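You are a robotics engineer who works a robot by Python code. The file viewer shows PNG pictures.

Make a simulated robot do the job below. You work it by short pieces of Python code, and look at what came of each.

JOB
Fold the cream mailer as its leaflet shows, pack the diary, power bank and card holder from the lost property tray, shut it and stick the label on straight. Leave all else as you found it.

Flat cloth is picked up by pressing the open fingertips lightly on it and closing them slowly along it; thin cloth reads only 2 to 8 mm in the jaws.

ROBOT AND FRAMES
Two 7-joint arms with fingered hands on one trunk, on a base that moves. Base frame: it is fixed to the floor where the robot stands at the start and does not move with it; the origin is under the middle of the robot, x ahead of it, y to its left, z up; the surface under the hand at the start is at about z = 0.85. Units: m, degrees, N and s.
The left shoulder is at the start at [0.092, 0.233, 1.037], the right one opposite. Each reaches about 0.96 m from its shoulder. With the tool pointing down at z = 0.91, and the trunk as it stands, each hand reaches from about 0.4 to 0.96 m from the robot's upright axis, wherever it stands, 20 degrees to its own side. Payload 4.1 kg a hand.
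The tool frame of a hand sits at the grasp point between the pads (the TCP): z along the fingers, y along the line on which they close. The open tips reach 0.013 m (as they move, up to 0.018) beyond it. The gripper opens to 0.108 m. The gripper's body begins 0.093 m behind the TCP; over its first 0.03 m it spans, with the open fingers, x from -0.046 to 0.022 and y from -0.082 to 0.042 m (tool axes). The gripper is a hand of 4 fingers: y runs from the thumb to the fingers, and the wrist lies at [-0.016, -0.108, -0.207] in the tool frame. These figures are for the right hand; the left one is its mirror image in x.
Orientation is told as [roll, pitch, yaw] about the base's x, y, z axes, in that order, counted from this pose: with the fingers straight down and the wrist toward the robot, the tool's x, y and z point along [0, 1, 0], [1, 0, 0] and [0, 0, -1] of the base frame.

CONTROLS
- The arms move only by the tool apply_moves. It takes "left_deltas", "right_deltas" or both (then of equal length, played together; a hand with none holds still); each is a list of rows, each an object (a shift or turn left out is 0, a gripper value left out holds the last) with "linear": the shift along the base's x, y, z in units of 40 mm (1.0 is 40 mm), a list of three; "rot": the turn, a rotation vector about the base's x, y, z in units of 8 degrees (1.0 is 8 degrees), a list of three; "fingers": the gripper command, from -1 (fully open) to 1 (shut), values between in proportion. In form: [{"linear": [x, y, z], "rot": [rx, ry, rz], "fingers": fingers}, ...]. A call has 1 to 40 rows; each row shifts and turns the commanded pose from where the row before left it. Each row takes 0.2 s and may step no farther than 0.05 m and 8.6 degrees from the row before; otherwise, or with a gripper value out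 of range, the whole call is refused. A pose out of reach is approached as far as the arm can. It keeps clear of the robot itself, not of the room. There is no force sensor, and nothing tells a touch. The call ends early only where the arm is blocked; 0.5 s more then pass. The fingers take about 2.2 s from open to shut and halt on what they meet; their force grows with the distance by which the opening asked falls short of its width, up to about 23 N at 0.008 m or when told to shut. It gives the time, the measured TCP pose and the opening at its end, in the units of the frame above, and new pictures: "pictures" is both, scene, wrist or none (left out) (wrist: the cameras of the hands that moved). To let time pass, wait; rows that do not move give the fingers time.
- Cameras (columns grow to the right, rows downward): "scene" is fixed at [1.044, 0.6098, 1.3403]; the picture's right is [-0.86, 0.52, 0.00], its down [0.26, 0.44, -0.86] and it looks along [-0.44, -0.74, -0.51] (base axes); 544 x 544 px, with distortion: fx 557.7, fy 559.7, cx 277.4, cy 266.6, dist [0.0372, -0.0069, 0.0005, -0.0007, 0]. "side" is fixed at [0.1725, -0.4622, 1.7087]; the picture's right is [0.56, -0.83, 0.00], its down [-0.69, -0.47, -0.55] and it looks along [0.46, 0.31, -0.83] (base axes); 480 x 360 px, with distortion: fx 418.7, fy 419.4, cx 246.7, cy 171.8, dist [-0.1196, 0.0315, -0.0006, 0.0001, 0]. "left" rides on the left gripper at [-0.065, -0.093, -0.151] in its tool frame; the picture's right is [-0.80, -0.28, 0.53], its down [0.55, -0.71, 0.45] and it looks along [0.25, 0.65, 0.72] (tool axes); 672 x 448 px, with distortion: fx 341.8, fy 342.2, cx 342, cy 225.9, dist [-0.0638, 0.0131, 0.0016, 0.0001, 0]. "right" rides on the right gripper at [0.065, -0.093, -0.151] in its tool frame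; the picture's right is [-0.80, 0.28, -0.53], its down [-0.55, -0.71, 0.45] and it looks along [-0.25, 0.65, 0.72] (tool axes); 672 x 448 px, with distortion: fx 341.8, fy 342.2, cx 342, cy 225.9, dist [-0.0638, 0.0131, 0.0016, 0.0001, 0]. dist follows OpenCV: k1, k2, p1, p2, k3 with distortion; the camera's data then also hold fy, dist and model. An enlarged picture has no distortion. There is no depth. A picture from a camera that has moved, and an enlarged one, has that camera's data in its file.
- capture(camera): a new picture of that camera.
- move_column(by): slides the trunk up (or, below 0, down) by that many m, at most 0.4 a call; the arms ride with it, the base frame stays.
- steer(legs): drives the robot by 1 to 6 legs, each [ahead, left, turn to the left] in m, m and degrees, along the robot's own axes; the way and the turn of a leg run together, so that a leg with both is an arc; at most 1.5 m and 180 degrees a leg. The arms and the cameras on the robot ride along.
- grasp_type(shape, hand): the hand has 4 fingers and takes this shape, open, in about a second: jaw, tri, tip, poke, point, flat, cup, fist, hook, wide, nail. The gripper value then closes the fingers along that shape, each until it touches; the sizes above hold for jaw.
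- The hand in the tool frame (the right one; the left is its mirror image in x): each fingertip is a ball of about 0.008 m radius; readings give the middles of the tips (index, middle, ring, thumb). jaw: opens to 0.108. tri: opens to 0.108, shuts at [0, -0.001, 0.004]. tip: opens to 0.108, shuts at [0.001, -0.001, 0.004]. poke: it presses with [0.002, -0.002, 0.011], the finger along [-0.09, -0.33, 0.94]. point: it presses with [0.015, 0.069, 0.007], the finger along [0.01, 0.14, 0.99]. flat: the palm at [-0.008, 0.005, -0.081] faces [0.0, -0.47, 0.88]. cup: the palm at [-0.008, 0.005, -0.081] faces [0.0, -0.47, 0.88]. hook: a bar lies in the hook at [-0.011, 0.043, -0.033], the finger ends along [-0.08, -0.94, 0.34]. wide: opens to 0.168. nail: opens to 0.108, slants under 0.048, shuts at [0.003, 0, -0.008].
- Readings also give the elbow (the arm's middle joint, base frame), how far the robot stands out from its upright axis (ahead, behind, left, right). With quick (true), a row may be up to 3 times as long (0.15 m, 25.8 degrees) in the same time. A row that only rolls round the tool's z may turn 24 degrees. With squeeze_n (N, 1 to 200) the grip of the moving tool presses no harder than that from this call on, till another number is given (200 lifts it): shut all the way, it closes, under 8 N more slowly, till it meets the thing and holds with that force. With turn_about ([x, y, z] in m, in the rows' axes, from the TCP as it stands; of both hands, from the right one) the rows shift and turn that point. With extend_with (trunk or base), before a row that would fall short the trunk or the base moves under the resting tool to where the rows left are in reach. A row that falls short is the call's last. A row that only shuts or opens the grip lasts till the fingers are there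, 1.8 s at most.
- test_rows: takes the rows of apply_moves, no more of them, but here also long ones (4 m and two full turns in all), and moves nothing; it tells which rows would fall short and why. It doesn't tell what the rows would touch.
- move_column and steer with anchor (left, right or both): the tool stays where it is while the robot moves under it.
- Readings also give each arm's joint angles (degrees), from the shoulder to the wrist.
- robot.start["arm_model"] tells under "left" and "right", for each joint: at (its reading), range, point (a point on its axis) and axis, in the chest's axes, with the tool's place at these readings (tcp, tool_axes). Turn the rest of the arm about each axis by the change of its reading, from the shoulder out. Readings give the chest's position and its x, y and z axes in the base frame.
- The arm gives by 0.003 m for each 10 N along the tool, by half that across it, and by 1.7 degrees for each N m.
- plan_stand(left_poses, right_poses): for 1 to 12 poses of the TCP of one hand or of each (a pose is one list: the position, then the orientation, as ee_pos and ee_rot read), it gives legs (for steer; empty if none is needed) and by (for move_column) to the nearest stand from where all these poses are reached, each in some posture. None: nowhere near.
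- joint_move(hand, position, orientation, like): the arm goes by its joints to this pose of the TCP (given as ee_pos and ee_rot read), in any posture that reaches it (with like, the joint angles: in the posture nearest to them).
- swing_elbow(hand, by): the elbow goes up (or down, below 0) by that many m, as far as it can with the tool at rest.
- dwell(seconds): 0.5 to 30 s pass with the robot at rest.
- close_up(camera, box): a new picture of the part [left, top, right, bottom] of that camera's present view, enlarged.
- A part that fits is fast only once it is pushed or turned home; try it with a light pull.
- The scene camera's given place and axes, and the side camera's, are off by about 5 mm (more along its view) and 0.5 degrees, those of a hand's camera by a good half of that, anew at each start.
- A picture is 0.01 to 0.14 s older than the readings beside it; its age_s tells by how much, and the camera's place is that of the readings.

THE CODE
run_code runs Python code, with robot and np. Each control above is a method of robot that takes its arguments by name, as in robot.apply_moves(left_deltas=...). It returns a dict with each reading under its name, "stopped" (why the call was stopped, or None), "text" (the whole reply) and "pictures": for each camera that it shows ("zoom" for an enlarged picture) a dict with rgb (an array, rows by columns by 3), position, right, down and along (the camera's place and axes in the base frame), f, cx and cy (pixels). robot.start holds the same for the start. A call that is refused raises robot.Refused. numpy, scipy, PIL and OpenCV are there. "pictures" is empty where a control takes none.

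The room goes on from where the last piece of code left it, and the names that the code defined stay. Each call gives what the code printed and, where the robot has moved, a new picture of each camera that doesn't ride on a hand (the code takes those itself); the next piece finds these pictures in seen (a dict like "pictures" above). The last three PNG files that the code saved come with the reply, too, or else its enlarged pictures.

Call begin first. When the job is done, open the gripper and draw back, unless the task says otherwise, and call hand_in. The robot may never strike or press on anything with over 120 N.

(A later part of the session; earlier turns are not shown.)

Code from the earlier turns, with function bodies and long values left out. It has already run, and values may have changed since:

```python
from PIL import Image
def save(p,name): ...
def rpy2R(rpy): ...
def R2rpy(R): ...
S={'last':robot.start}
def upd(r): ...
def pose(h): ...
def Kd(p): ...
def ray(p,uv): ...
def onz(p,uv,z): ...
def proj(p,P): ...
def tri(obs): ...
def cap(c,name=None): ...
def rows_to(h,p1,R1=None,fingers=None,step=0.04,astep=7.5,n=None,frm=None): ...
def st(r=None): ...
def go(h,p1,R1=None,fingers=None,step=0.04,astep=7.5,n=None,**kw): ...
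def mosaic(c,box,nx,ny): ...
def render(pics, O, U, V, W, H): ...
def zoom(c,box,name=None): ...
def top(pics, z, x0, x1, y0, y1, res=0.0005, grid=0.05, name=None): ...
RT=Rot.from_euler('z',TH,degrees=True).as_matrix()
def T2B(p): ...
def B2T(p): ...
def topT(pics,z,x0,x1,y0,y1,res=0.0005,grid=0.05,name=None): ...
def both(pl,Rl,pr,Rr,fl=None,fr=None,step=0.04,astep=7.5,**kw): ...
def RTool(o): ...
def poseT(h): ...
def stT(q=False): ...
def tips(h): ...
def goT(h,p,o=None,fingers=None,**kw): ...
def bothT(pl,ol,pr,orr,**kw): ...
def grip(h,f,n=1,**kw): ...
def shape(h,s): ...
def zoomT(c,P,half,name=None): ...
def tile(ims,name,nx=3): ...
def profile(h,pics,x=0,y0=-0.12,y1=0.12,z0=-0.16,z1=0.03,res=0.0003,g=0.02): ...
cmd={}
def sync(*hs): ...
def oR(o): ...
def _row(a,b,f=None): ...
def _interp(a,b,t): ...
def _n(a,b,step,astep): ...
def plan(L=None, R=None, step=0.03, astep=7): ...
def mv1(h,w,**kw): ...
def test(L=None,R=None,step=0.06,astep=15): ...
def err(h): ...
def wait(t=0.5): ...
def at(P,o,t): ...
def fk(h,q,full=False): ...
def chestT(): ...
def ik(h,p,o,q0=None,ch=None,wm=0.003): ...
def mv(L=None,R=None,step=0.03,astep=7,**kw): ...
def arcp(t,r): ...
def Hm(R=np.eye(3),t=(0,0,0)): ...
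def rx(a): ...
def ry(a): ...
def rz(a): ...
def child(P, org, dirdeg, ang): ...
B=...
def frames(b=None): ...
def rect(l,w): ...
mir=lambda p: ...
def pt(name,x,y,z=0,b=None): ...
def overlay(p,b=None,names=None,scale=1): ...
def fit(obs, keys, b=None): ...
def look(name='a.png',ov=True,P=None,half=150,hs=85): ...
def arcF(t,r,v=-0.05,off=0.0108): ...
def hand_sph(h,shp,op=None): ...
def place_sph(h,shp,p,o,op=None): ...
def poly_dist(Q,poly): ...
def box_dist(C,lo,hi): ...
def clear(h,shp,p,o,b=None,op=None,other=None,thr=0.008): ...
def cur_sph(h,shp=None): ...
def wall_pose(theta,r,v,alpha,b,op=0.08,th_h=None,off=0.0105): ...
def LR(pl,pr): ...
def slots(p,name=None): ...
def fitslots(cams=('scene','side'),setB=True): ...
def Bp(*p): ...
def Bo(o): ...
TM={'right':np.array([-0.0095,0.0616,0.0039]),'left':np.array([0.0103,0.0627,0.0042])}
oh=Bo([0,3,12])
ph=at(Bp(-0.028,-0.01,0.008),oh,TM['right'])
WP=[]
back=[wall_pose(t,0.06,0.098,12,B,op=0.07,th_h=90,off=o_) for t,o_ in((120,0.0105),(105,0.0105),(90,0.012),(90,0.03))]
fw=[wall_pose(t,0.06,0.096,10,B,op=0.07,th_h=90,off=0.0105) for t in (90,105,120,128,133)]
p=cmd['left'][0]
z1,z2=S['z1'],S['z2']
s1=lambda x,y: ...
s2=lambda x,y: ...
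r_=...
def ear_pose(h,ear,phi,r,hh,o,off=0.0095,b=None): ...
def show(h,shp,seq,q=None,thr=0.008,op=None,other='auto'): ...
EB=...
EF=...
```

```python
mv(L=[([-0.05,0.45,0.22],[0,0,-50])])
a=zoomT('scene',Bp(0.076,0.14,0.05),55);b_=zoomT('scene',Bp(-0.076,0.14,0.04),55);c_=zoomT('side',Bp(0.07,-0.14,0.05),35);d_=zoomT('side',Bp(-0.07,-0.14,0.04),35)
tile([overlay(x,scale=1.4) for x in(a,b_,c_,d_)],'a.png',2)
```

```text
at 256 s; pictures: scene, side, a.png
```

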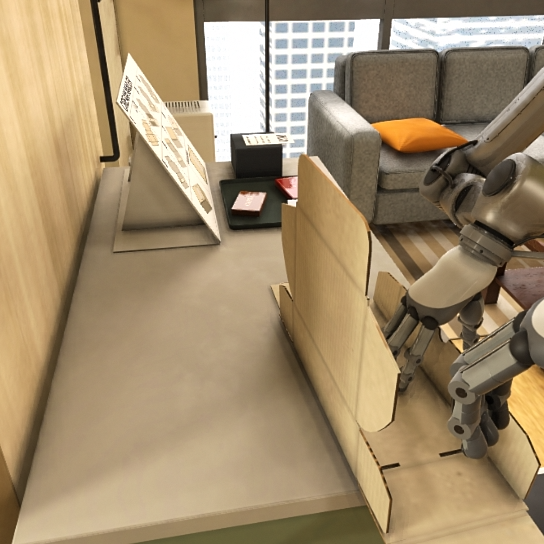

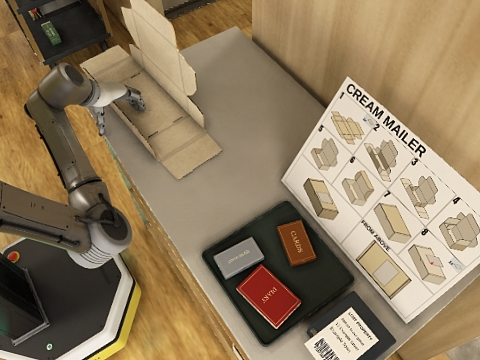

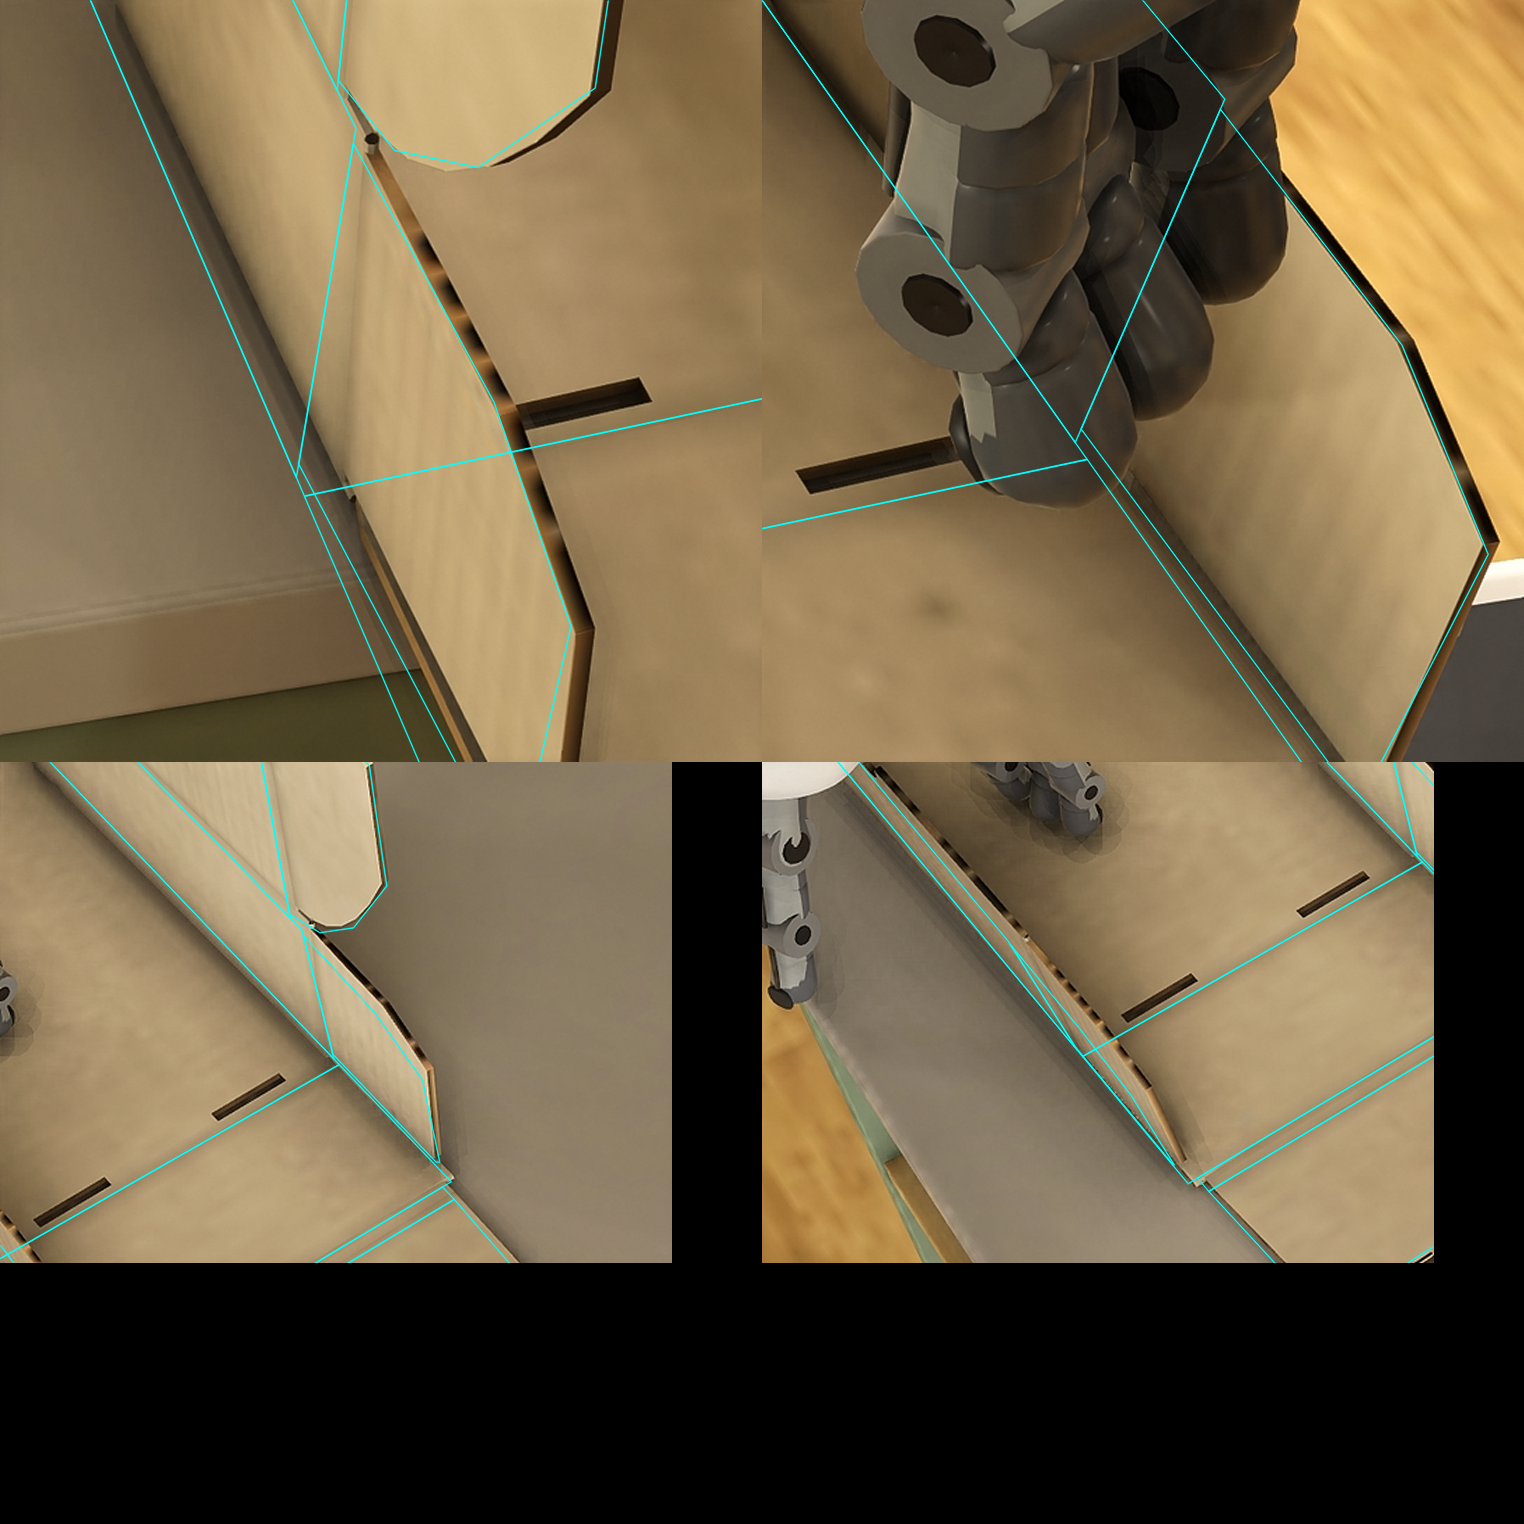

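```python
k=1.4
obs=[(a,(372/k,143/k),'Bk',0.072,0.1145),(a,(351/k,490/k),'Bk',0.002,0.1145),(a,(583/k,628/k),'ebl',0.071,-0.054),(a,(645/k,390/k),'base',0.025,0.111),(a,(603/k,92/k),'dl',0.064,-0.063),
(b_,((803-762)/k,482/k),'base',-0.024,0.111),(b_,((1492-762)/k,543/k),'efl',0.071,0.054),(b_,((1408-762)/k,340/k),'efl',0.045,0.067),
(c_,(214/k,(1117-762)/k),'base',0.025,-0.111),(c_,(282/k,(1077-762)/k),'base',0.056,-0.111),(c_,(311/k,(924-762)/k),'Bk',0.072,-0.1145),(c_,(430/k,(1067-762)/k),'ebr',0.071,0.054),(c_,(383/k,(886-762)/k),'dr',0.064,0.063),
(d_,((1125-762)/k,(1018-762)/k),'base',-0.055,-0.111),(d_,((1027-762)/k,(938-762)/k),'F',0.071,0.1145),(d_,((1148-762)/k,(1086-762)/k),'efr',0.071,-0.054)]
r_=fit(obs,['u','v','yaw','z','Bk','F','ebl','dl','lid'],dict(B,dr=0,efl=0))
```

```text
{'u': -0.0554, 'v': 0.1596, 'yaw': 5.0775, 'z': 0.0016, 'Bk': 88.9353, 'F': 86.5442, 'ebl': 1.2685, 'dl': 2.1102, 'lid': 0.8908} res [ -0.8   1.   -4.7 -12.1   2.4   8.5  -3.    1.2   1.9   7.6   0.7  -1.3   1.9  -2.4  -4.7  -5.2  -1.2   0.2  -1.7   0.   -2.3  -1.   -1.    1.9  -0.1  -2.7
  -3.6   1.4  -2.5  -0.7  -1.1   2.3]
at 256 s; pictures: none, as the robot has not moved
```

```python
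B.update({k:float(v) for k,v in r_.items()}); B.update(dr=0,efl=0,z=0.002)
mv(R=[(ph+[0,0,0.02],oh),(ph+[-0.01,0,0.09],oh)],step=0.01)
upd(robot.move_column(by=0.06)); upd(robot.steer(legs=[[-0.055,-0.02,0]])); wait(); sync(); stT(1); print(chestT()[0])
oh=Bo([0,3,12]); ph=at(Bp(-0.01,-0.02,0.008),oh,TM['right'])
mv(R=[(ph+[0,0,0.11],oh)]); mv(R=[(ph+[0,0,0.012],oh)],step=0.02); mv(R=[(ph+[0,0,-0.001],oh)],step=0.004); wait(); print(err('right'))
shape('left','point')
EB=[ear_pose('left','ebl',phi,r,hh,o) for phi,r,hh,o in((-15,0.058,0.045,[0,-25,-90]),(10,0.057,0.045,[0,-25,-90]),(30,0.056,0.045,[0,-22,-85]),(50,0.055,0.046,[0,-18,-80]),(70,0.054,0.048,[0,-12,-75]),(90,0.053,0.05,[0,-8,-68]),(110,0.052,0.052,[0,-4,-62]),(130,0.052,0.052,[0,0,-58]))]
show('left','point',EB)
EF=[ear_pose('left','efl',phi,0.05,0.052,[0,0,y],b=dict(B,ebl=90)) for phi,y in((-15,-50),(10,-55),(30,-60),(50,-65),(70,-70),(90,-70),(110,-70),(130,-70))]
show('left','point',EF)
```

```text
left [-0.1061  0.4307  0.2787] [ -0.   -0.1 -50.1] w 0.0692 jaw ('q', [115.2, 87.5, -142.7, 109.0, -31.7, 22.3, 120.2], 'el', array([-0.42,  0.66,  0.65]))
right [-0.2049  0.1201  0.1679] [ 0.   3.1 15.7] w 0.1044 jaw ('q', [35.7, 17.7, -60.8, 133.4, 12.0, -112.0, 64.1], 'el', array([-0.34, -0.2 ,  0.19]))
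[-0.6539  0.1109  0.4793]
[-2.1  1.2  1. ]
0 [0.04  0.399 0.018] ik 0.004 0 {'ebl:i2': -2, 'ebl:iT': 0, 'ebl:i1': 3}
1 [0.015 0.401 0.018] ik 0.0 24 {'ebl:i2': 0, 'ebl:iT': 0, 'ebl:i1': 6}
2 [-0.01   0.396  0.022] ik 0.0 45 {'ebl:i2': 0, 'ebl:iT': 0, 'ebl:i1': 8}
3 [-0.031  0.386  0.028] ik 0.0 59 {'ebl:iT': 0, 'ebl:i2': 1}
4 [-0.047  0.371  0.037] ik 0.0 70 {'ebl:i2': 0, 'ebl:iT': 0}
5 [-0.06   0.352  0.044] ik 0.0 60 {'ebl:i2': 0, 'ebl:iT': 0}
6 [-0.064  0.332  0.05 ] ik 0.0 43 {'ebl:i2': 0, 'ebl:iT': 0}
7 [-0.061  0.314  0.055] ik 0.0 29 {'ebl:i2': 0, 'ebl:iT': 0, 'ebl:i1': 6}
0 [-0.208  0.369  0.053] ik 0.0 15 {'efl:i2': -2, 'efl:iT': 0, 'efl:i1': 4}
1 [-0.182  0.379  0.054] ik 0.0 17 {'efl:i2': -2, 'efl:iT': 0, 'efl:i1': 5}
2 [-0.159  0.38   0.055] ik 0.0 20 {'efl:i2': -1, 'efl:iT': 0, 'efl:i1': 6}
3 [-0.137  0.375  0.056] ik 0.0 25 {'efl:i2': -1, 'efl:iT': 0, 'efl:i1': 6}
4 [-0.118  0.364  0.057] ik 0.0 28 {'efl:i2': -1, 'efl:iT': 0, 'efl:i1': 7}
5 [-0.111  0.348  0.057] ik 0.0 29 {'efl:i2': 0, 'efl:iT': 0, 'efl:i1': 7}
6 [-0.109  0.331  0.057] ik 0.0 29 {'efl:i2': 0, 'efl:iT': 0, 'efl:i1': 7}
7 [-0.113  0.314  0.057] ik 0.0 28 {'efl:i2': 0, 'efl:iT': 0, 'efl:i1': 6}
at 268 s; pictures: scene, side
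```

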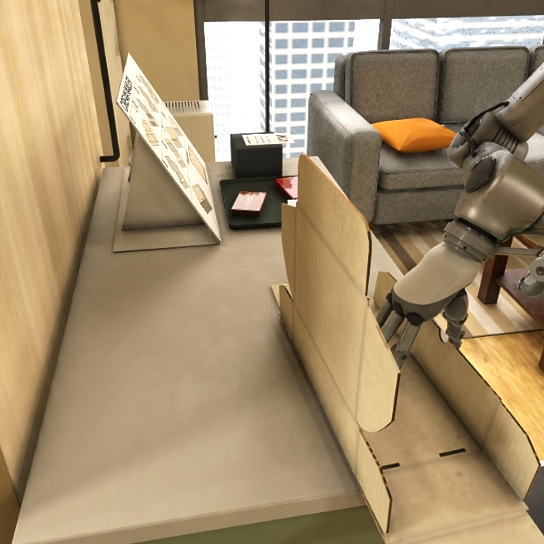

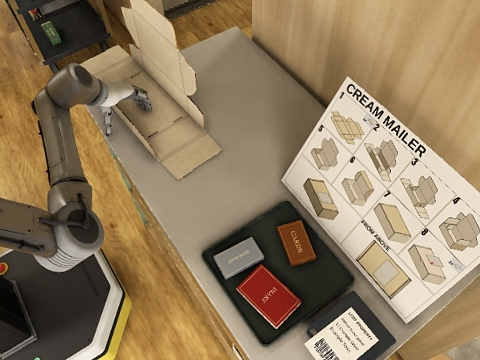

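```python
def jpath(h,q1):
    c,C=chestT();q0=np.array(S['last'][h+'_joint angles'])
    return [(c+C@P,C@R) for t in np.linspace(0,1,9) for P,R in[fk(h,q0+(q1-q0)*t)]]
def jmove(h,p,o,like,dry=False):
    q,e,m=ik(h,p,o,like);print('ik',q.round(),round(e,4),int(m))
    pa=jpath(h,q);print(np.array([x[0] for x in pa]).round(2).tolist());print([clear(h,'jaw',*x,thr=0.03) for x in pa if clear(h,'jaw',*x,thr=0.03)])
    if dry: return
    r=upd(robot.joint_move(hand=h,position=[float(x) for x in T2B(p)],orientation=[float(x) for x in R2rpy(RT@oR(o))],like=[float(x) for x in q]));wait();sync(h);stT(1)
jmove('left',[-0.05,0.50,0.18],[0,-15,-75],[55,45,-60,95,95,-35,-10],dry=True)
EB=[ear_pose('left','ebl',phi,r,hh,o) for phi,r,hh,o in((-15,0.058,0.045,[0,-25,-80]),(10,0.057,0.045,[0,-25,-80]),(30,0.056,0.045,[0,-22,-80]),(50,0.055,0.046,[0,-18,-80]),(70,0.054,0.048,[0,-12,-75]),(90,0.053,0.05,[0,-8,-68]),(110,0.052,0.052,[0,-4,-62]),(130,0.052,0.052,[0,0,-58]))]
show('left','point',EB,q=[55,45,-60,95,95,-35,-10])
```

```text
ik [ 28.  63. -16.  89. 112. -75. -62.] 0.0 40
[[-0.11, 0.43, 0.28], [-0.01, 0.4, 0.33], [0.07, 0.4, 0.36], [0.12, 0.42, 0.37], [0.14, 0.47, 0.34], [0.12, 0.5, 0.29], [0.08, 0.52, 0.23], [0.01, 0.51, 0.19], [-0.05, 0.5, 0.18]]
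[]
0 [0.029 0.399 0.018] ik 0.0 39 {'ebl:i2': -4, 'ebl:iT': 0, 'ebl:i1': 1}
1 [0.004 0.401 0.018] ik 0.0 41 {'ebl:i2': -1, 'ebl:iT': 0, 'ebl:i1': 4}
2 [-0.015  0.397  0.022] ik 0.0 45 {'ebl:i2': 0, 'ebl:iT': 0, 'ebl:i1': 7}
3 [-0.031  0.386  0.028] ik 0.0 49 {'ebl:iT': 0, 'ebl:i2': 1}
4 [-0.047  0.371  0.037] ik 0.0 49 {'ebl:i2': 0, 'ebl:iT': 0}
5 [-0.06   0.352  0.044] ik 0.0 40 {'ebl:i2': 0, 'ebl:iT': 0}
6 [-0.064  0.332  0.05 ] ik 0.0 35 {'ebl:i2': 0, 'ebl:iT': 0}
7 [-0.061  0.314  0.055] ik 0.0 34 {'ebl:i2': 0, 'ebl:iT': 0, 'ebl:i1': 6}
at 268 s; pictures: none, as the robot has not moved
```

```python
mv(R=[(ph+[0,0,-0.003],oh)],step=0.004)
jmove('left',[-0.05,0.50,0.18],[0,-15,-75],[55,45,-60,95,95,-35,-10])
W=[(p,R) for p,R,_ in EB]
mv(L=[(W[0][0]+[0.005,0.06,0.07],W[0][1]),(W[0][0]+[0.005,0.03,0.005],W[0][1])]); mv(L=[W[0]],step=0.01); wait(); print(tips('left')[0],pt('ebl',0.058,-0.045,-0.0095))
mv(L=W[1:],step=0.005,astep=3); wait(1); print(err('left'),err('right'))
B['ebl']=130; a=overlay(zoomT('scene',Bp(0.03,0.1,0.05),90)); b_=overlay(zoomT('side',Bp(0.03,0.1,0.05),45))
mv(L=W[-2:-6:-1],step=0.008); wait(); B['ebl']=90
tile([a,b_,overlay(zoomT('scene',Bp(0.03,0.1,0.05),90)),overlay(zoomT('side',Bp(0.03,0.1,0.05),45))],'a.png',2)
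```

```text
ik [ 28.  63. -16.  88. 112. -75. -62.] 0.0 40
[[-0.11, 0.43, 0.28], [-0.01, 0.4, 0.33], [0.07, 0.4, 0.36], [0.12, 0.42, 0.37], [0.14, 0.47, 0.35], [0.12, 0.5, 0.29], [0.08, 0.52, 0.23], [0.01, 0.51, 0.19], [-0.05, 0.5, 0.18]]
[]
left [-0.0502  0.4991  0.1802] [  0.  -15.1 -75.2] w 0.1037 point ('q', [27.1, 62.4, -14.6, 89.4, 111.2, -75.4, -61.3], 'el', array([-0.42,  0.67,  0.34]))
right [-0.1254  0.1307  0.0186] [-0.1  1.8 16.8] w 0.1041 jaw ('q', [31.0, 19.6, -64.7, 106.6, 5.8, -80.4, 60.2], 'el', array([-0.37, -0.22,  0.17]))
[0.0291 0.3372 0.0475] [0.014  0.3391 0.0468]
[-0.8  1.2  0.9] [-1.2  0.6  3.3]
at 289 s; pictures: scene, side, a.png
```

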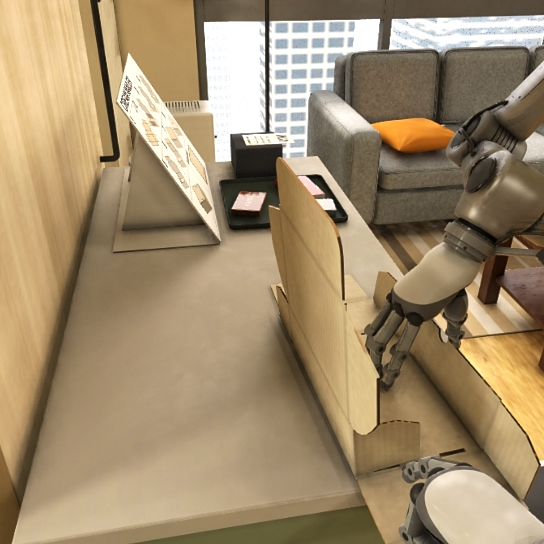

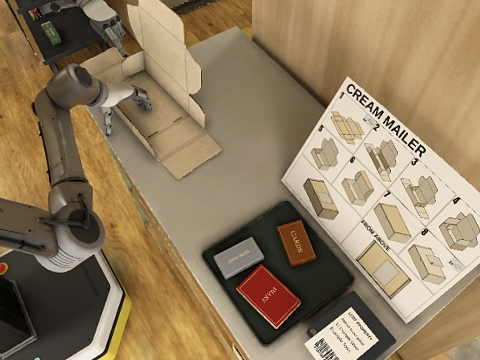

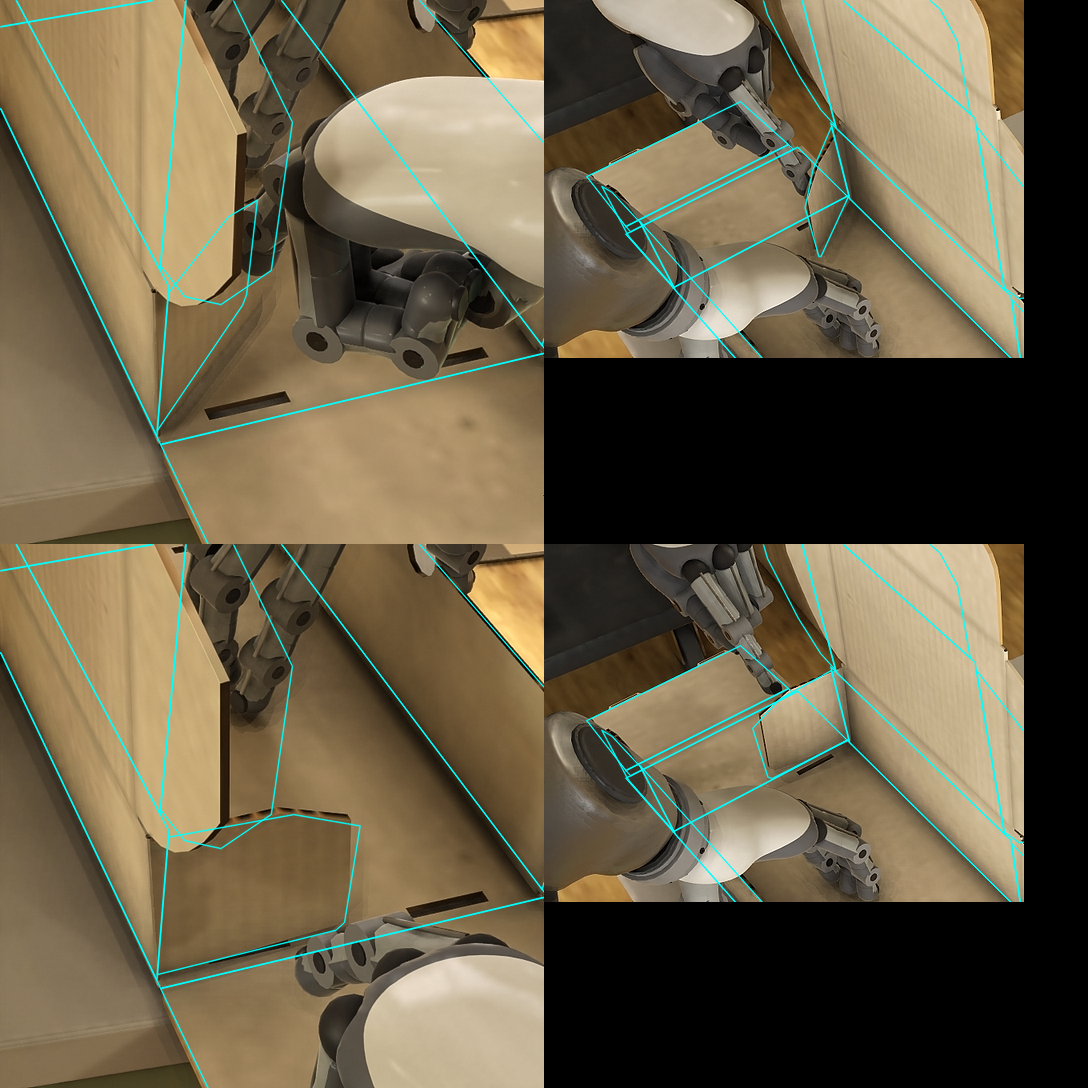

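```python
B['Bk']=85;B['lid']=-2
EF=[ear_pose('left','efl',phi,0.05,0.052,[0,0,y]) for phi,y in((-18,-55),(10,-58),(30,-60),(50,-65),(70,-70),(90,-70),(110,-70),(131,-70))]
W=[(p,R) for p,R,_ in EF]
p=cmd['left'][0]
mv(L=[(p+[-0.01,0.01,0.06],None),(W[0][0]+[0,0,0.05],W[0][1])]); mv(L=[W[0]],step=0.01); wait(); print(tips('left')[0],pt('efl',0.05,0.052,-0.0095))
mv(L=W[1:],step=0.005,astep=3); wait(1); print(err('left'),err('right'))
B['efl']=130; a=overlay(zoomT('scene',Bp(-0.03,0.1,0.05),90))
mv(L=W[-2:-6:-1],step=0.008); p=cmd['left'][0]; mv(L=[(p+[0,0.03,0.06],None),([-0.1,0.47,0.2],[0,0,-60])]); wait(); B['efl']=90
tile([a,overlay(zoomT('scene',Bp(-0.03,0.1,0.05),90)),overlay(zoomT('side',Bp(0.0,0.1,0.05),45))],'a.png',3)
```

```text
[-0.1725  0.3086  0.0533] [-0.1583  0.3156  0.0533]
[-0.8 -0.6 -0.6] [0.6 0.7 4.1]
at 307 s; pictures: scene, side, a.png
```

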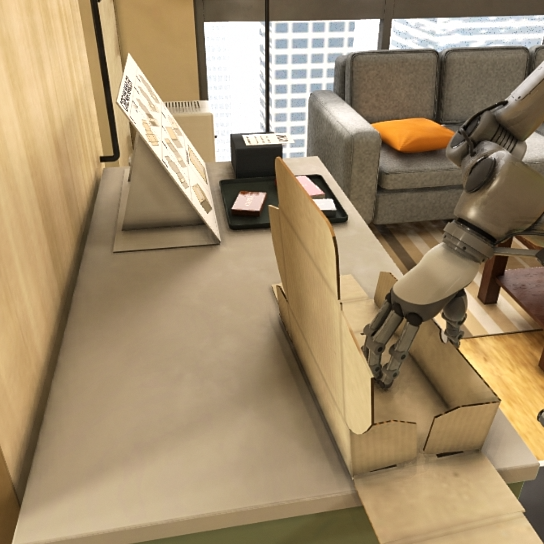

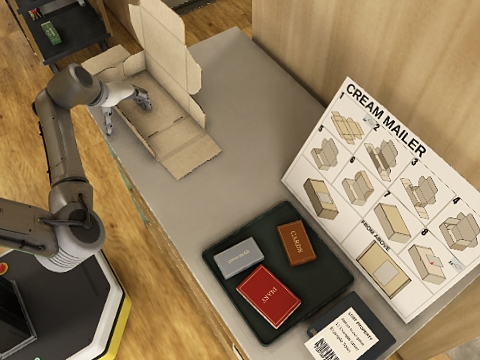

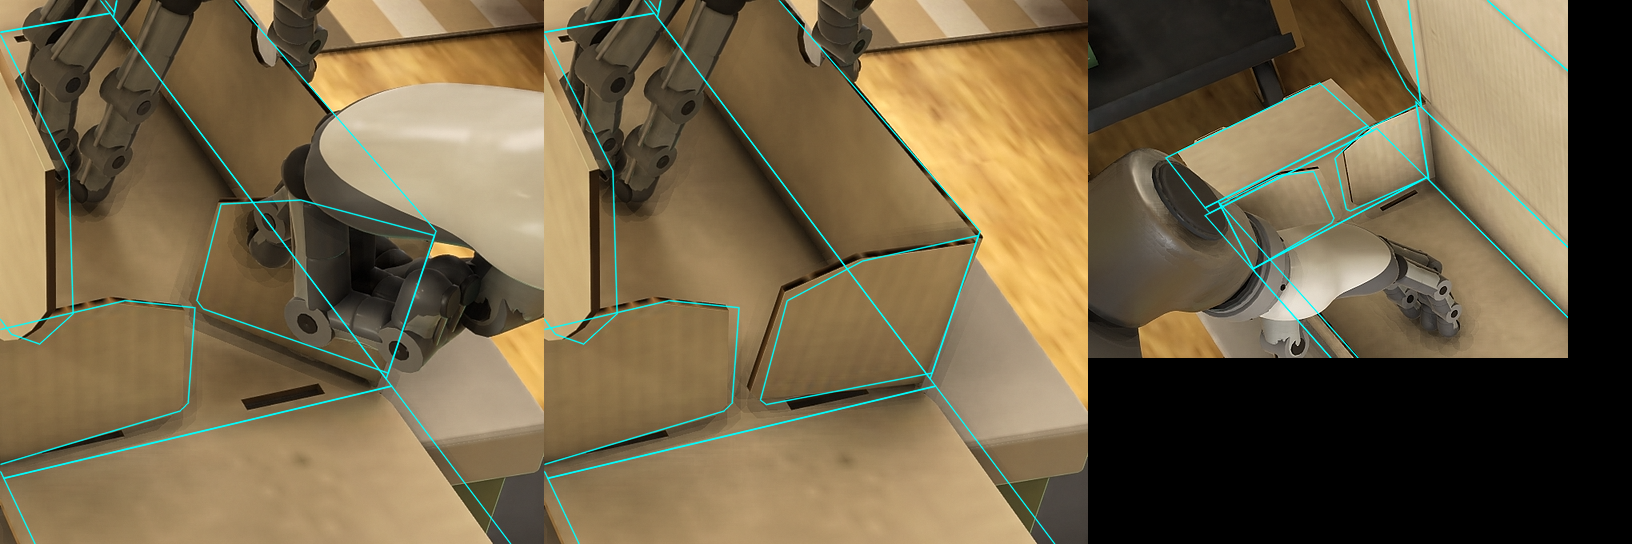

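```python
B.update(efl=96,ebl=92,Bk=84,lid=-4)
mv(R=[(ph+[0,0,0.02],oh),(ph+[-0.01,0,0.10],oh)],step=0.01)
mv(R=[([-0.10,-0.05,0.16],[0,0,45]),([-0.06,-0.15,0.16],[0,0,60])])
shape('left','jaw'); grip('left',-1,2); shape('right','point')
fitslots()
ohl=Bo([0,3,-12]); phl=at(Bp(-0.01,0.02,0.008),ohl,TM['left'])
print(clear('left','jaw',phl,ohl,thr=0.015))
mv(L=[(phl+[0,0,0.13],ohl)]); mv(L=[(phl+[0,0,0.012],ohl)],step=0.02); mv(L=[(phl+[0,0,-0.002],ohl)],step=0.004); wait(); print(err('left')); stT(1)
EB=[ear_pose('right','ebr',phi,r,hh,o) for phi,r,hh,o in((-15,0.058,0.045,[0,-25,80]),(10,0.057,0.045,[0,-25,80]),(30,0.056,0.045,[0,-22,80]),(50,0.055,0.046,[0,-18,80]),(70,0.054,0.048,[0,-12,75]),(90,0.053,0.05,[0,-8,68]),(110,0.052,0.052,[0,-4,62]),(130,0.052,0.052,[0,0,58]))]
show('right','point',EB)
EF=[ear_pose('right','efr',phi,0.05,0.052,[0,0,y],b=dict(B,ebr=90)) for phi,y in((-18,55),(10,58),(30,60),(50,65),(70,70),(90,70),(110,70),(128,70))]
show('right','point',EF)
look(half=240,hs=100,P=[B['u'],B['v'],0.1])
```

```text
scene [0, 3, 1] [-0.0537  0.1602  4.2574] res 0.0008
side [0, 1] [-0.0512  0.1599  4.2601] res 0.0006
{'base:iT': -1, 'base:mT': -1, 'table:iT': 2, 'table:mT': 2, 'base:m2': 3, 'base:rT': 3, 'base:i2': 4, 'table:i2': 6, 'table:m2': 6, 'table:rT': 6, 'base:r2': 8, 'table:tT': 11, 'table:r2': 11}
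[0.7 0.  3.2]
left [-0.1264  0.1775  0.0187] [ 0.5  2.4 -7.4] w 0.1048 jaw ('q', [25.2, 28.5, -59.5, 113.7, 4.8, -82.9, 63.7], 'el', array([-0.4 ,  0.49,  0.18]))
right [-0.0622 -0.1511  0.1604] [ 0.   0.  59.7] w 0.1038 point ('q', [35.4, 61.8, -38.1, 114.1, 77.9, -60.1, -12.2], 'el', array([-0.39, -0.44,  0.35]))
0 [ 0.073 -0.063  0.015] ik 0.004 19 {'ebr:i2': -5, 'ebr:iT': 0, 'ebr:i1': 1}
1 [ 0.049 -0.069  0.018] ik 0.0 38 {'ebr:i2': -2, 'ebr:iT': 0, 'ebr:i1': 3}
2 [ 0.03  -0.067  0.023] ik 0.0 42 {'ebr:i2': 0, 'ebr:iT': 0, 'ebr:i1': 6}
3 [ 0.013 -0.059  0.031] ik 0.0 47 {'ebr:i2': 0, 'ebr:iT': 0}
4 [-0.006 -0.047  0.041] ik 0.0 56 {'ebr:i2': 0, 'ebr:iT': 0}
5 [-0.021 -0.03   0.048] ik 0.0 50 {'ebr:i2': 0, 'ebr:iT': 0}
6 [-0.029 -0.011  0.054] ik 0.0 44 {'ebr:i2': 0, 'ebr:iT': 0}
7 [-0.029  0.007  0.059] ik 0.0 43 {'ebr:i2': 0, 'ebr:iT': 0, 'ebr:i1': 8}
0 [-0.166 -0.072  0.052] ik 0.0 19 {'efr:i2': -2, 'efr:iT': 0, 'efr:i1': 4}
1 [-0.138 -0.078  0.054] ik 0.0 23 {'efr:i2': -2, 'efr:iT': 0, 'efr:i1': 5}
2 [-0.119 -0.074  0.055] ik 0.0 27 {'efr:i2': -1, 'efr:iT': 0, 'efr:i1': 6}
3 [-0.098 -0.066  0.056] ik 0.0 32 {'efr:i2': -1, 'efr:iT': 0, 'efr:i1': 6}
4 [-0.081 -0.052  0.057] ik 0.0 36 {'efr:i2': -1, 'efr:iT': 0, 'efr:i1': 7}
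5 [-0.076 -0.035  0.057] ik 0.0 37 {'efr:i2': 0, 'efr:iT': 0, 'efr:i1': 7}
6 [-0.077 -0.018  0.057] ik 0.0 37 {'efr:i2': 0, 'efr:iT': 0, 'efr:i1': 7}
7 [-0.084 -0.003  0.057] ik 0.0 36 {'efr:i2': 0, 'efr:iT': 0, 'efr:i1': 7}
at 323 s; pictures: scene, side, a.png
```

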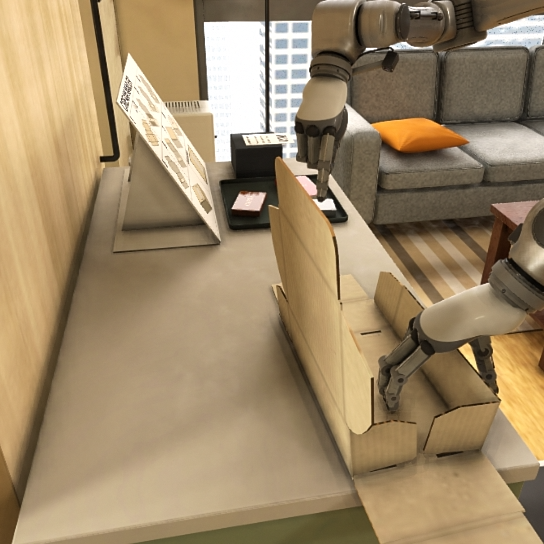

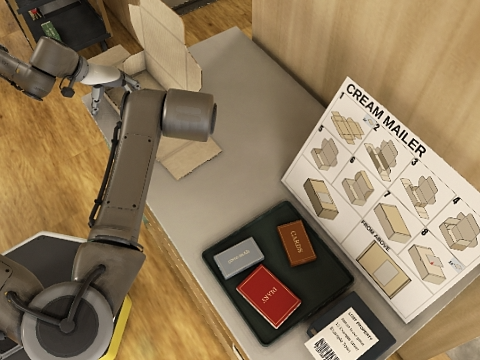

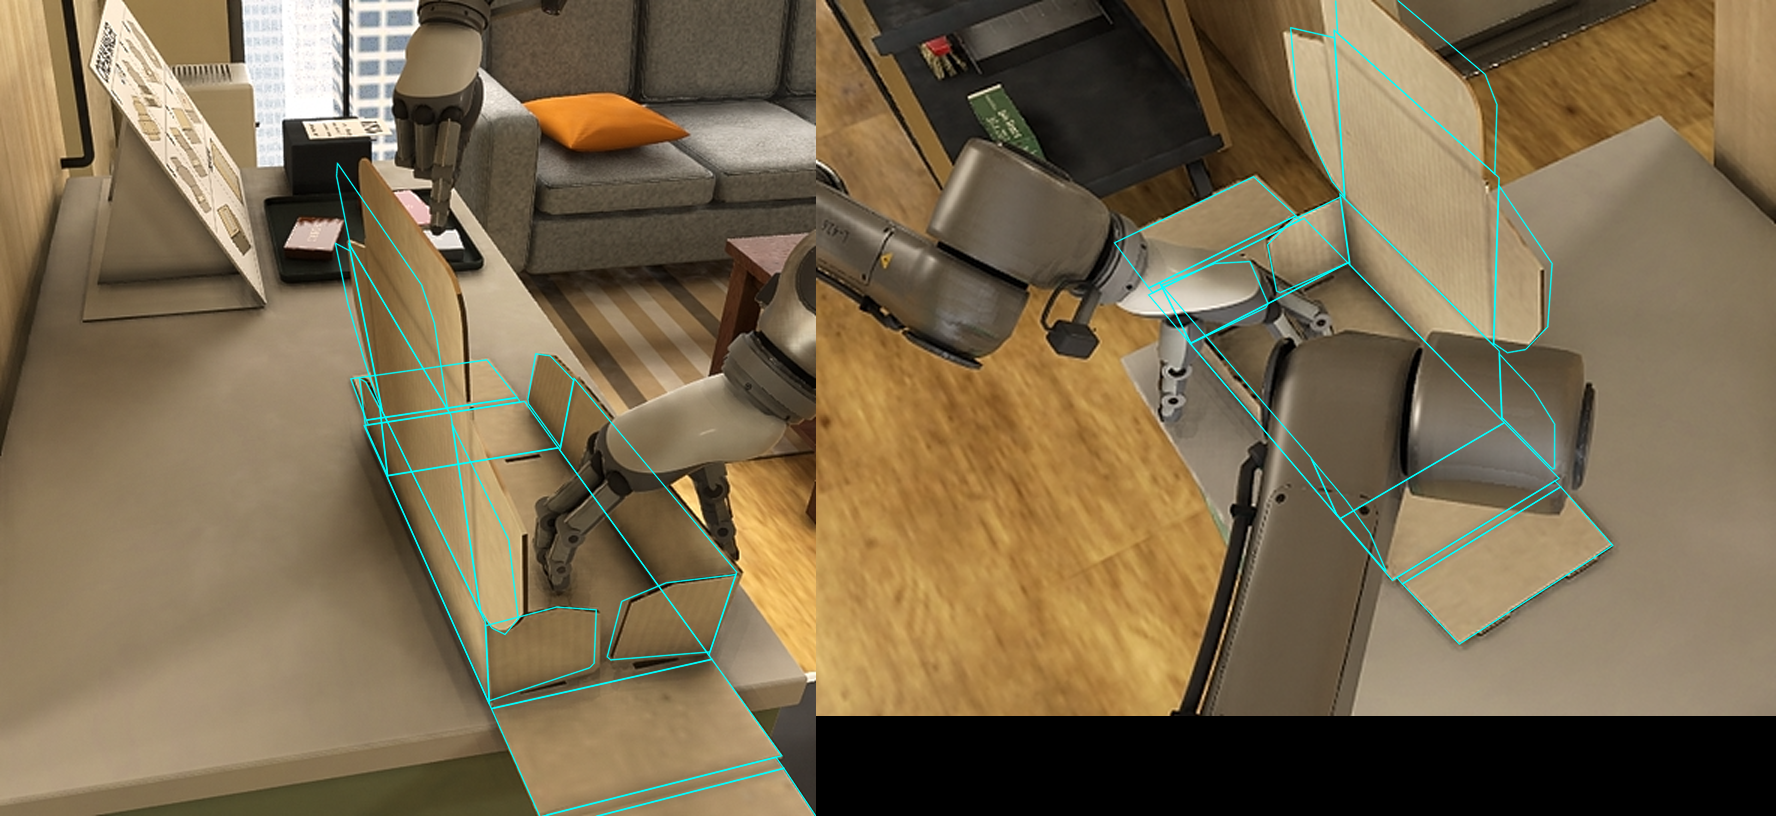

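```python
B['lid']=0
EB=[ear_pose('right','ebr',phi,r,hh,o) for phi,r,hh,o in((-16,0.060,0.047,[0,-22,70]),(10,0.058,0.046,[0,-22,72]),(30,0.056,0.045,[0,-22,78]),(50,0.055,0.046,[0,-18,80]),(70,0.054,0.048,[0,-12,75]),(90,0.053,0.05,[0,-8,68]),(110,0.052,0.052,[0,-4,62]),(130,0.052,0.052,[0,0,58]))]
show('right','point',EB[:3])
W=[(p,R) for p,R,_ in EB]
pre=[(W[0][0]+[-0.02,-0.06,0.07],W[0][1]),(W[0][0]+[0.003,-0.035,0.008],W[0][1])]
test(R=pre+W)
mv(R=pre); mv(R=[W[0]],step=0.01); wait(); print(tips('right')[0],pt('ebr',0.06,0.047,-0.0095))
mv(R=W[1:],step=0.005,astep=3); wait(1); print(err('left'),err('right'))
B['ebr']=130; a=overlay(cap('left'))
mv(R=W[-2:-6:-1],step=0.008); wait(); B['ebr']=90
tile([a,overlay(cap('left'))],'a.png',2)
```

```text
0 [ 0.064 -0.066  0.021] ik 0.0 49 {'ebr:i2': -5, 'ebr:iT': 0, 'ebr:i1': 3}
1 [ 0.04  -0.072  0.022] ik 0.0 48 {'ebr:i2': -2, 'ebr:iT': 0, 'ebr:i1': 3}
2 [ 0.027 -0.067  0.023] ik 0.0 44 {'ebr:i2': 0, 'ebr:iT': 0, 'ebr:i1': 6}
13 rows: every row is in reach
right fingertips at the last pose, as now bent (base frame): [[0.679, 0.128, 0.909], [0.638, 0.059, 0.969], [0.647, 0.046, 0.976], [0.655, 0.103, 0.938]]
[ 0.0669 -0.0009  0.0464] [ 0.0506 -0.0073  0.0477]
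[ 0.5 -0.   3.4] [-0.1  2.2 -0.7]
at 339 s; pictures: scene, side, a.png
```

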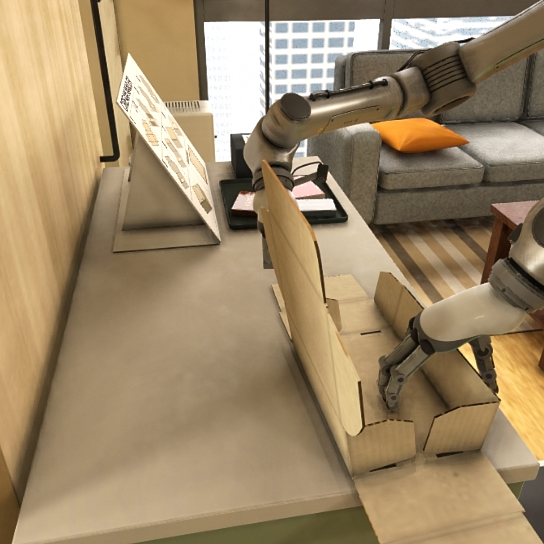

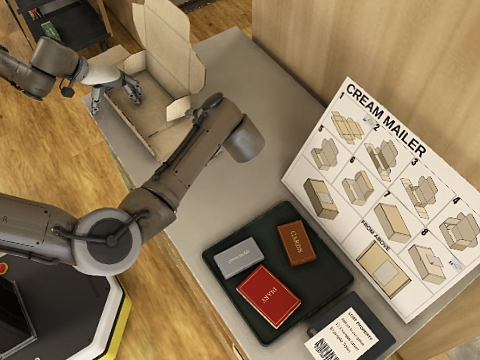

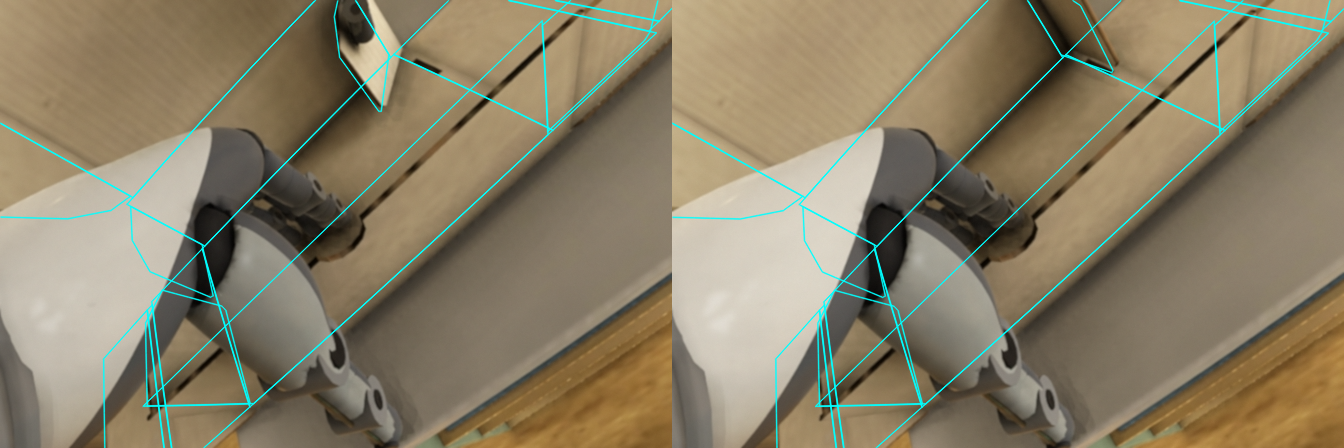

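```python
EF=[ear_pose('right','efr',phi,0.05,0.052,[0,0,y]) for phi,y in((-18,55),(10,58),(30,60),(50,65),(70,70),(90,70),(110,70),(128,70))]
W=[(p,R) for p,R,_ in EF]
p=cmd['right'][0]
mv(R=[(p+[-0.01,-0.01,0.06],None),(W[0][0]+[0,0,0.05],W[0][1])]); mv(R=[W[0]],step=0.01); wait(); print(tips('right')[0],pt('efr',0.05,-0.052,-0.0095))
mv(R=W[1:],step=0.005,astep=3); wait(1); print(err('left'),err('right'))
mv(R=W[-2:-6:-1],step=0.008); p=cmd['right'][0]; mv(R=[(p+[0,-0.03,0.06],None),([-0.1,-0.3,0.18],[0,0,50])]); wait(); B['efr']=90;B['Bk']=81
a=zoomT('scene',Bp(0.0,0.1,0.06),90);c_=zoomT('side',Bp(0.0,-0.11,0.05),40)
tile([overlay(x,scale=1.6) for x in(a,c_)],'a.png',2)
```

```text
[-0.1448 -0.0052  0.0544] [-0.1286 -0.0106  0.0533]
[1.1 1.  2.6] [ 1.   2.4 -0.9]
at 357 s; pictures: scene, side, a.png
```

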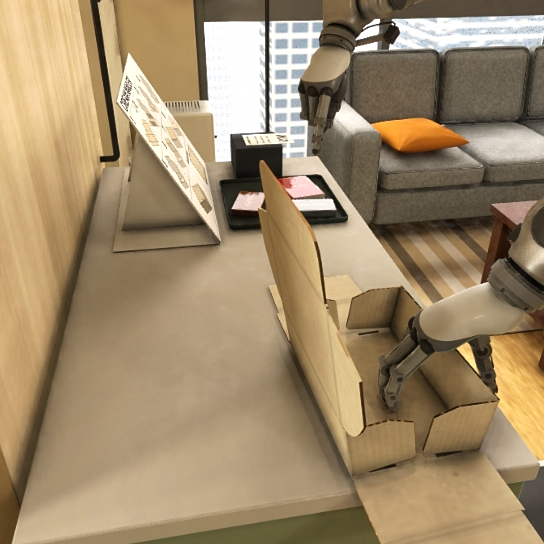

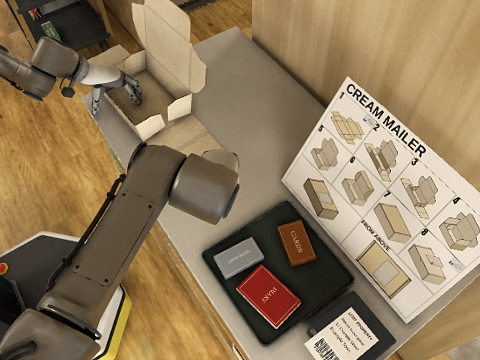

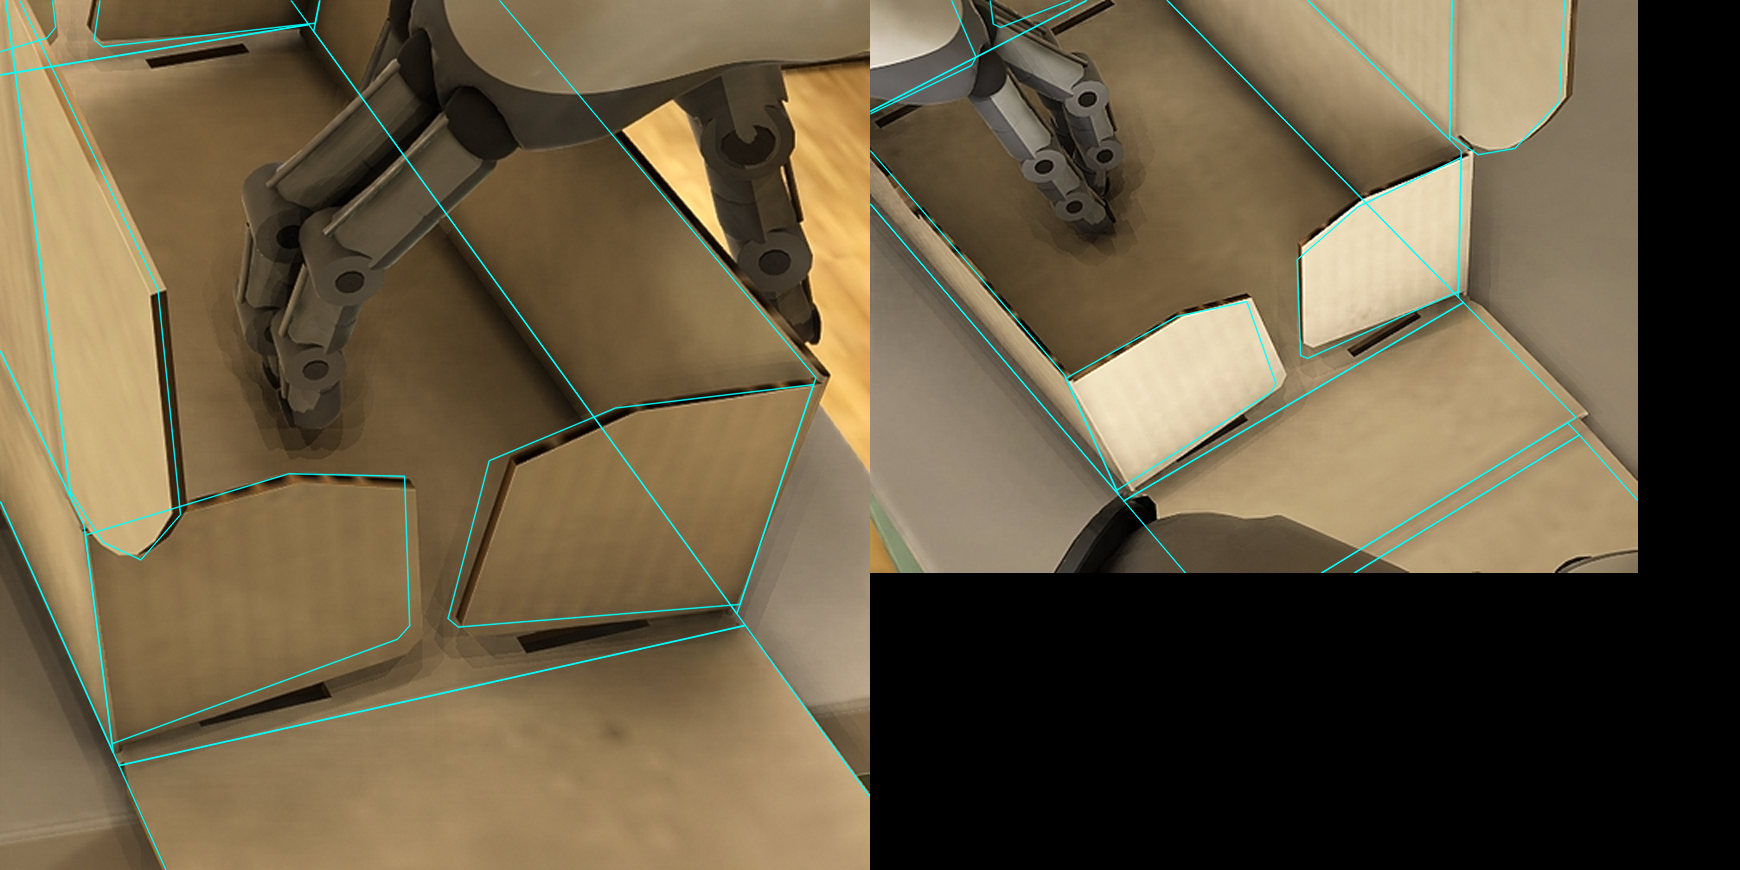

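```python
B.update(F=85,efl=94,ebl=91,efr=89,ebr=90,dl=0)
def side_b(sd_,a,s,b=None):
    bb=dict(b or B);bb[sd_+'1']=a;bb[sd_+'2']=s/2;bb[sd_+'3']=s/2;return bb
def thumb_side(h,a,s,d,pitch,uu=-0.012,off=0.0105,yaw=88):
    sd_='L' if h=='left' else 'R';bb=side_b(sd_,a,s);sg=1 if h=='left' else -1
    P=pt(sd_+'3',d,-sg*uu,-off,bb);R=Bo([0,pitch,-sg*yaw]);t=np.array([0,-0.031,-0.009])
    return P-R@t,R,bb
oh=Bo([0,3,25]); ph=at(Bp(-0.012,-0.055,0.008),oh,TM['right'])
print(clear('right','jaw',ph,oh,thr=0.015))
AS=((0,0,0.095,-15,0.022),(0,0,0.056,-15,0.018),(10,6,0.055,-15,0.012),(25,14,0.054,-18,0.011),(45,20,0.054,-22,0.0105),(60,25,0.054,-25,0.0105),(75,28,0.054,-25,0.0105),(88,32,0.054,-22,0.0105),(88,55,0.053,-15,0.0105),(85,75,0.052,-8,0.0115),(80,95,0.052,0,0.012),(75,112,0.052,5,0.013),(70,128,0.052,10,0.013))
T1=[thumb_side('left',a,s,d,pi,off=of) for a,s,d,pi,of in AS]
show('left','nail',T1,q=[55,45,-60,95,95,-35,-10],other=place_sph('right','jaw',ph,oh))
```

```text
{'base:iT': -1, 'base:mT': -1, 'table:iT': 2, 'table:mT': 2, 'base:i2': 3, 'base:m2': 3, 'base:rT': 3, 'table:i2': 6, 'table:m2': 6, 'table:rT': 6, 'base:r2': 7, 'table:tT': 10, 'table:r2': 10, 'F:t0': 13}
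0 [-0.083  0.42  -0.021] ik 0.0 44 {'L3:i2': -9, 'L3:iT': -3, 'L3:m2': 2, 'L3:m1': 4, 'L3:i1': 5}
1 [-0.08   0.381 -0.017] ik 0.0 47 {'L2:i2': -8, 'L2:iT': -7, 'L3:iT': -7, 'L1:i2': -6, 'L3:i2': -5, 'L1:iT': -3, 'L3:t1': -3}
2 [-0.08   0.38   0.019] ik 0.0 48 {'L3:t1': -1, 'L3:t2': 0, 'L3:tT': 2}
3 [-0.079  0.366  0.063] ik 0.0 47 {'L3:tT': 1, 'L3:t2': 3, 'L3:t1': 6}
4 [-0.076  0.333  0.108] ik 0.0 46 {'L3:tT': 1, 'L3:t2': 5}
5 [-0.074  0.299  0.131] ik 0.0 43 {'L3:tT': 1, 'L3:t2': 6}
6 [-0.071  0.262  0.14 ] ik 0.0 41 {'L3:tT': 1, 'L3:t2': 6}
7 [-0.068  0.228  0.138] ik 0.0 39 {'L3:tT': 1, 'L3:t2': 6}
8 [-0.067  0.208  0.122] ik 0.0 38 {'L3:tT': 1, 'L3:t2': 5}
9 [-0.067  0.203  0.106] ik 0.0 38 {'L3:tT': 2, 'L3:t2': 5}
10 [-0.067  0.204  0.088] ik 0.0 39 {'L3:tT': 2, 'L3:t2': 5}
11 [-0.067  0.208  0.074] ik 0.0 40 {'L3:tT': 3, 'L3:t2': 6}
12 [-0.068  0.215  0.059] ik 0.0 42 {'L3:tT': 3, 'L3:t2': 5}
at 357 s; pictures: none, as the robot has not moved
```

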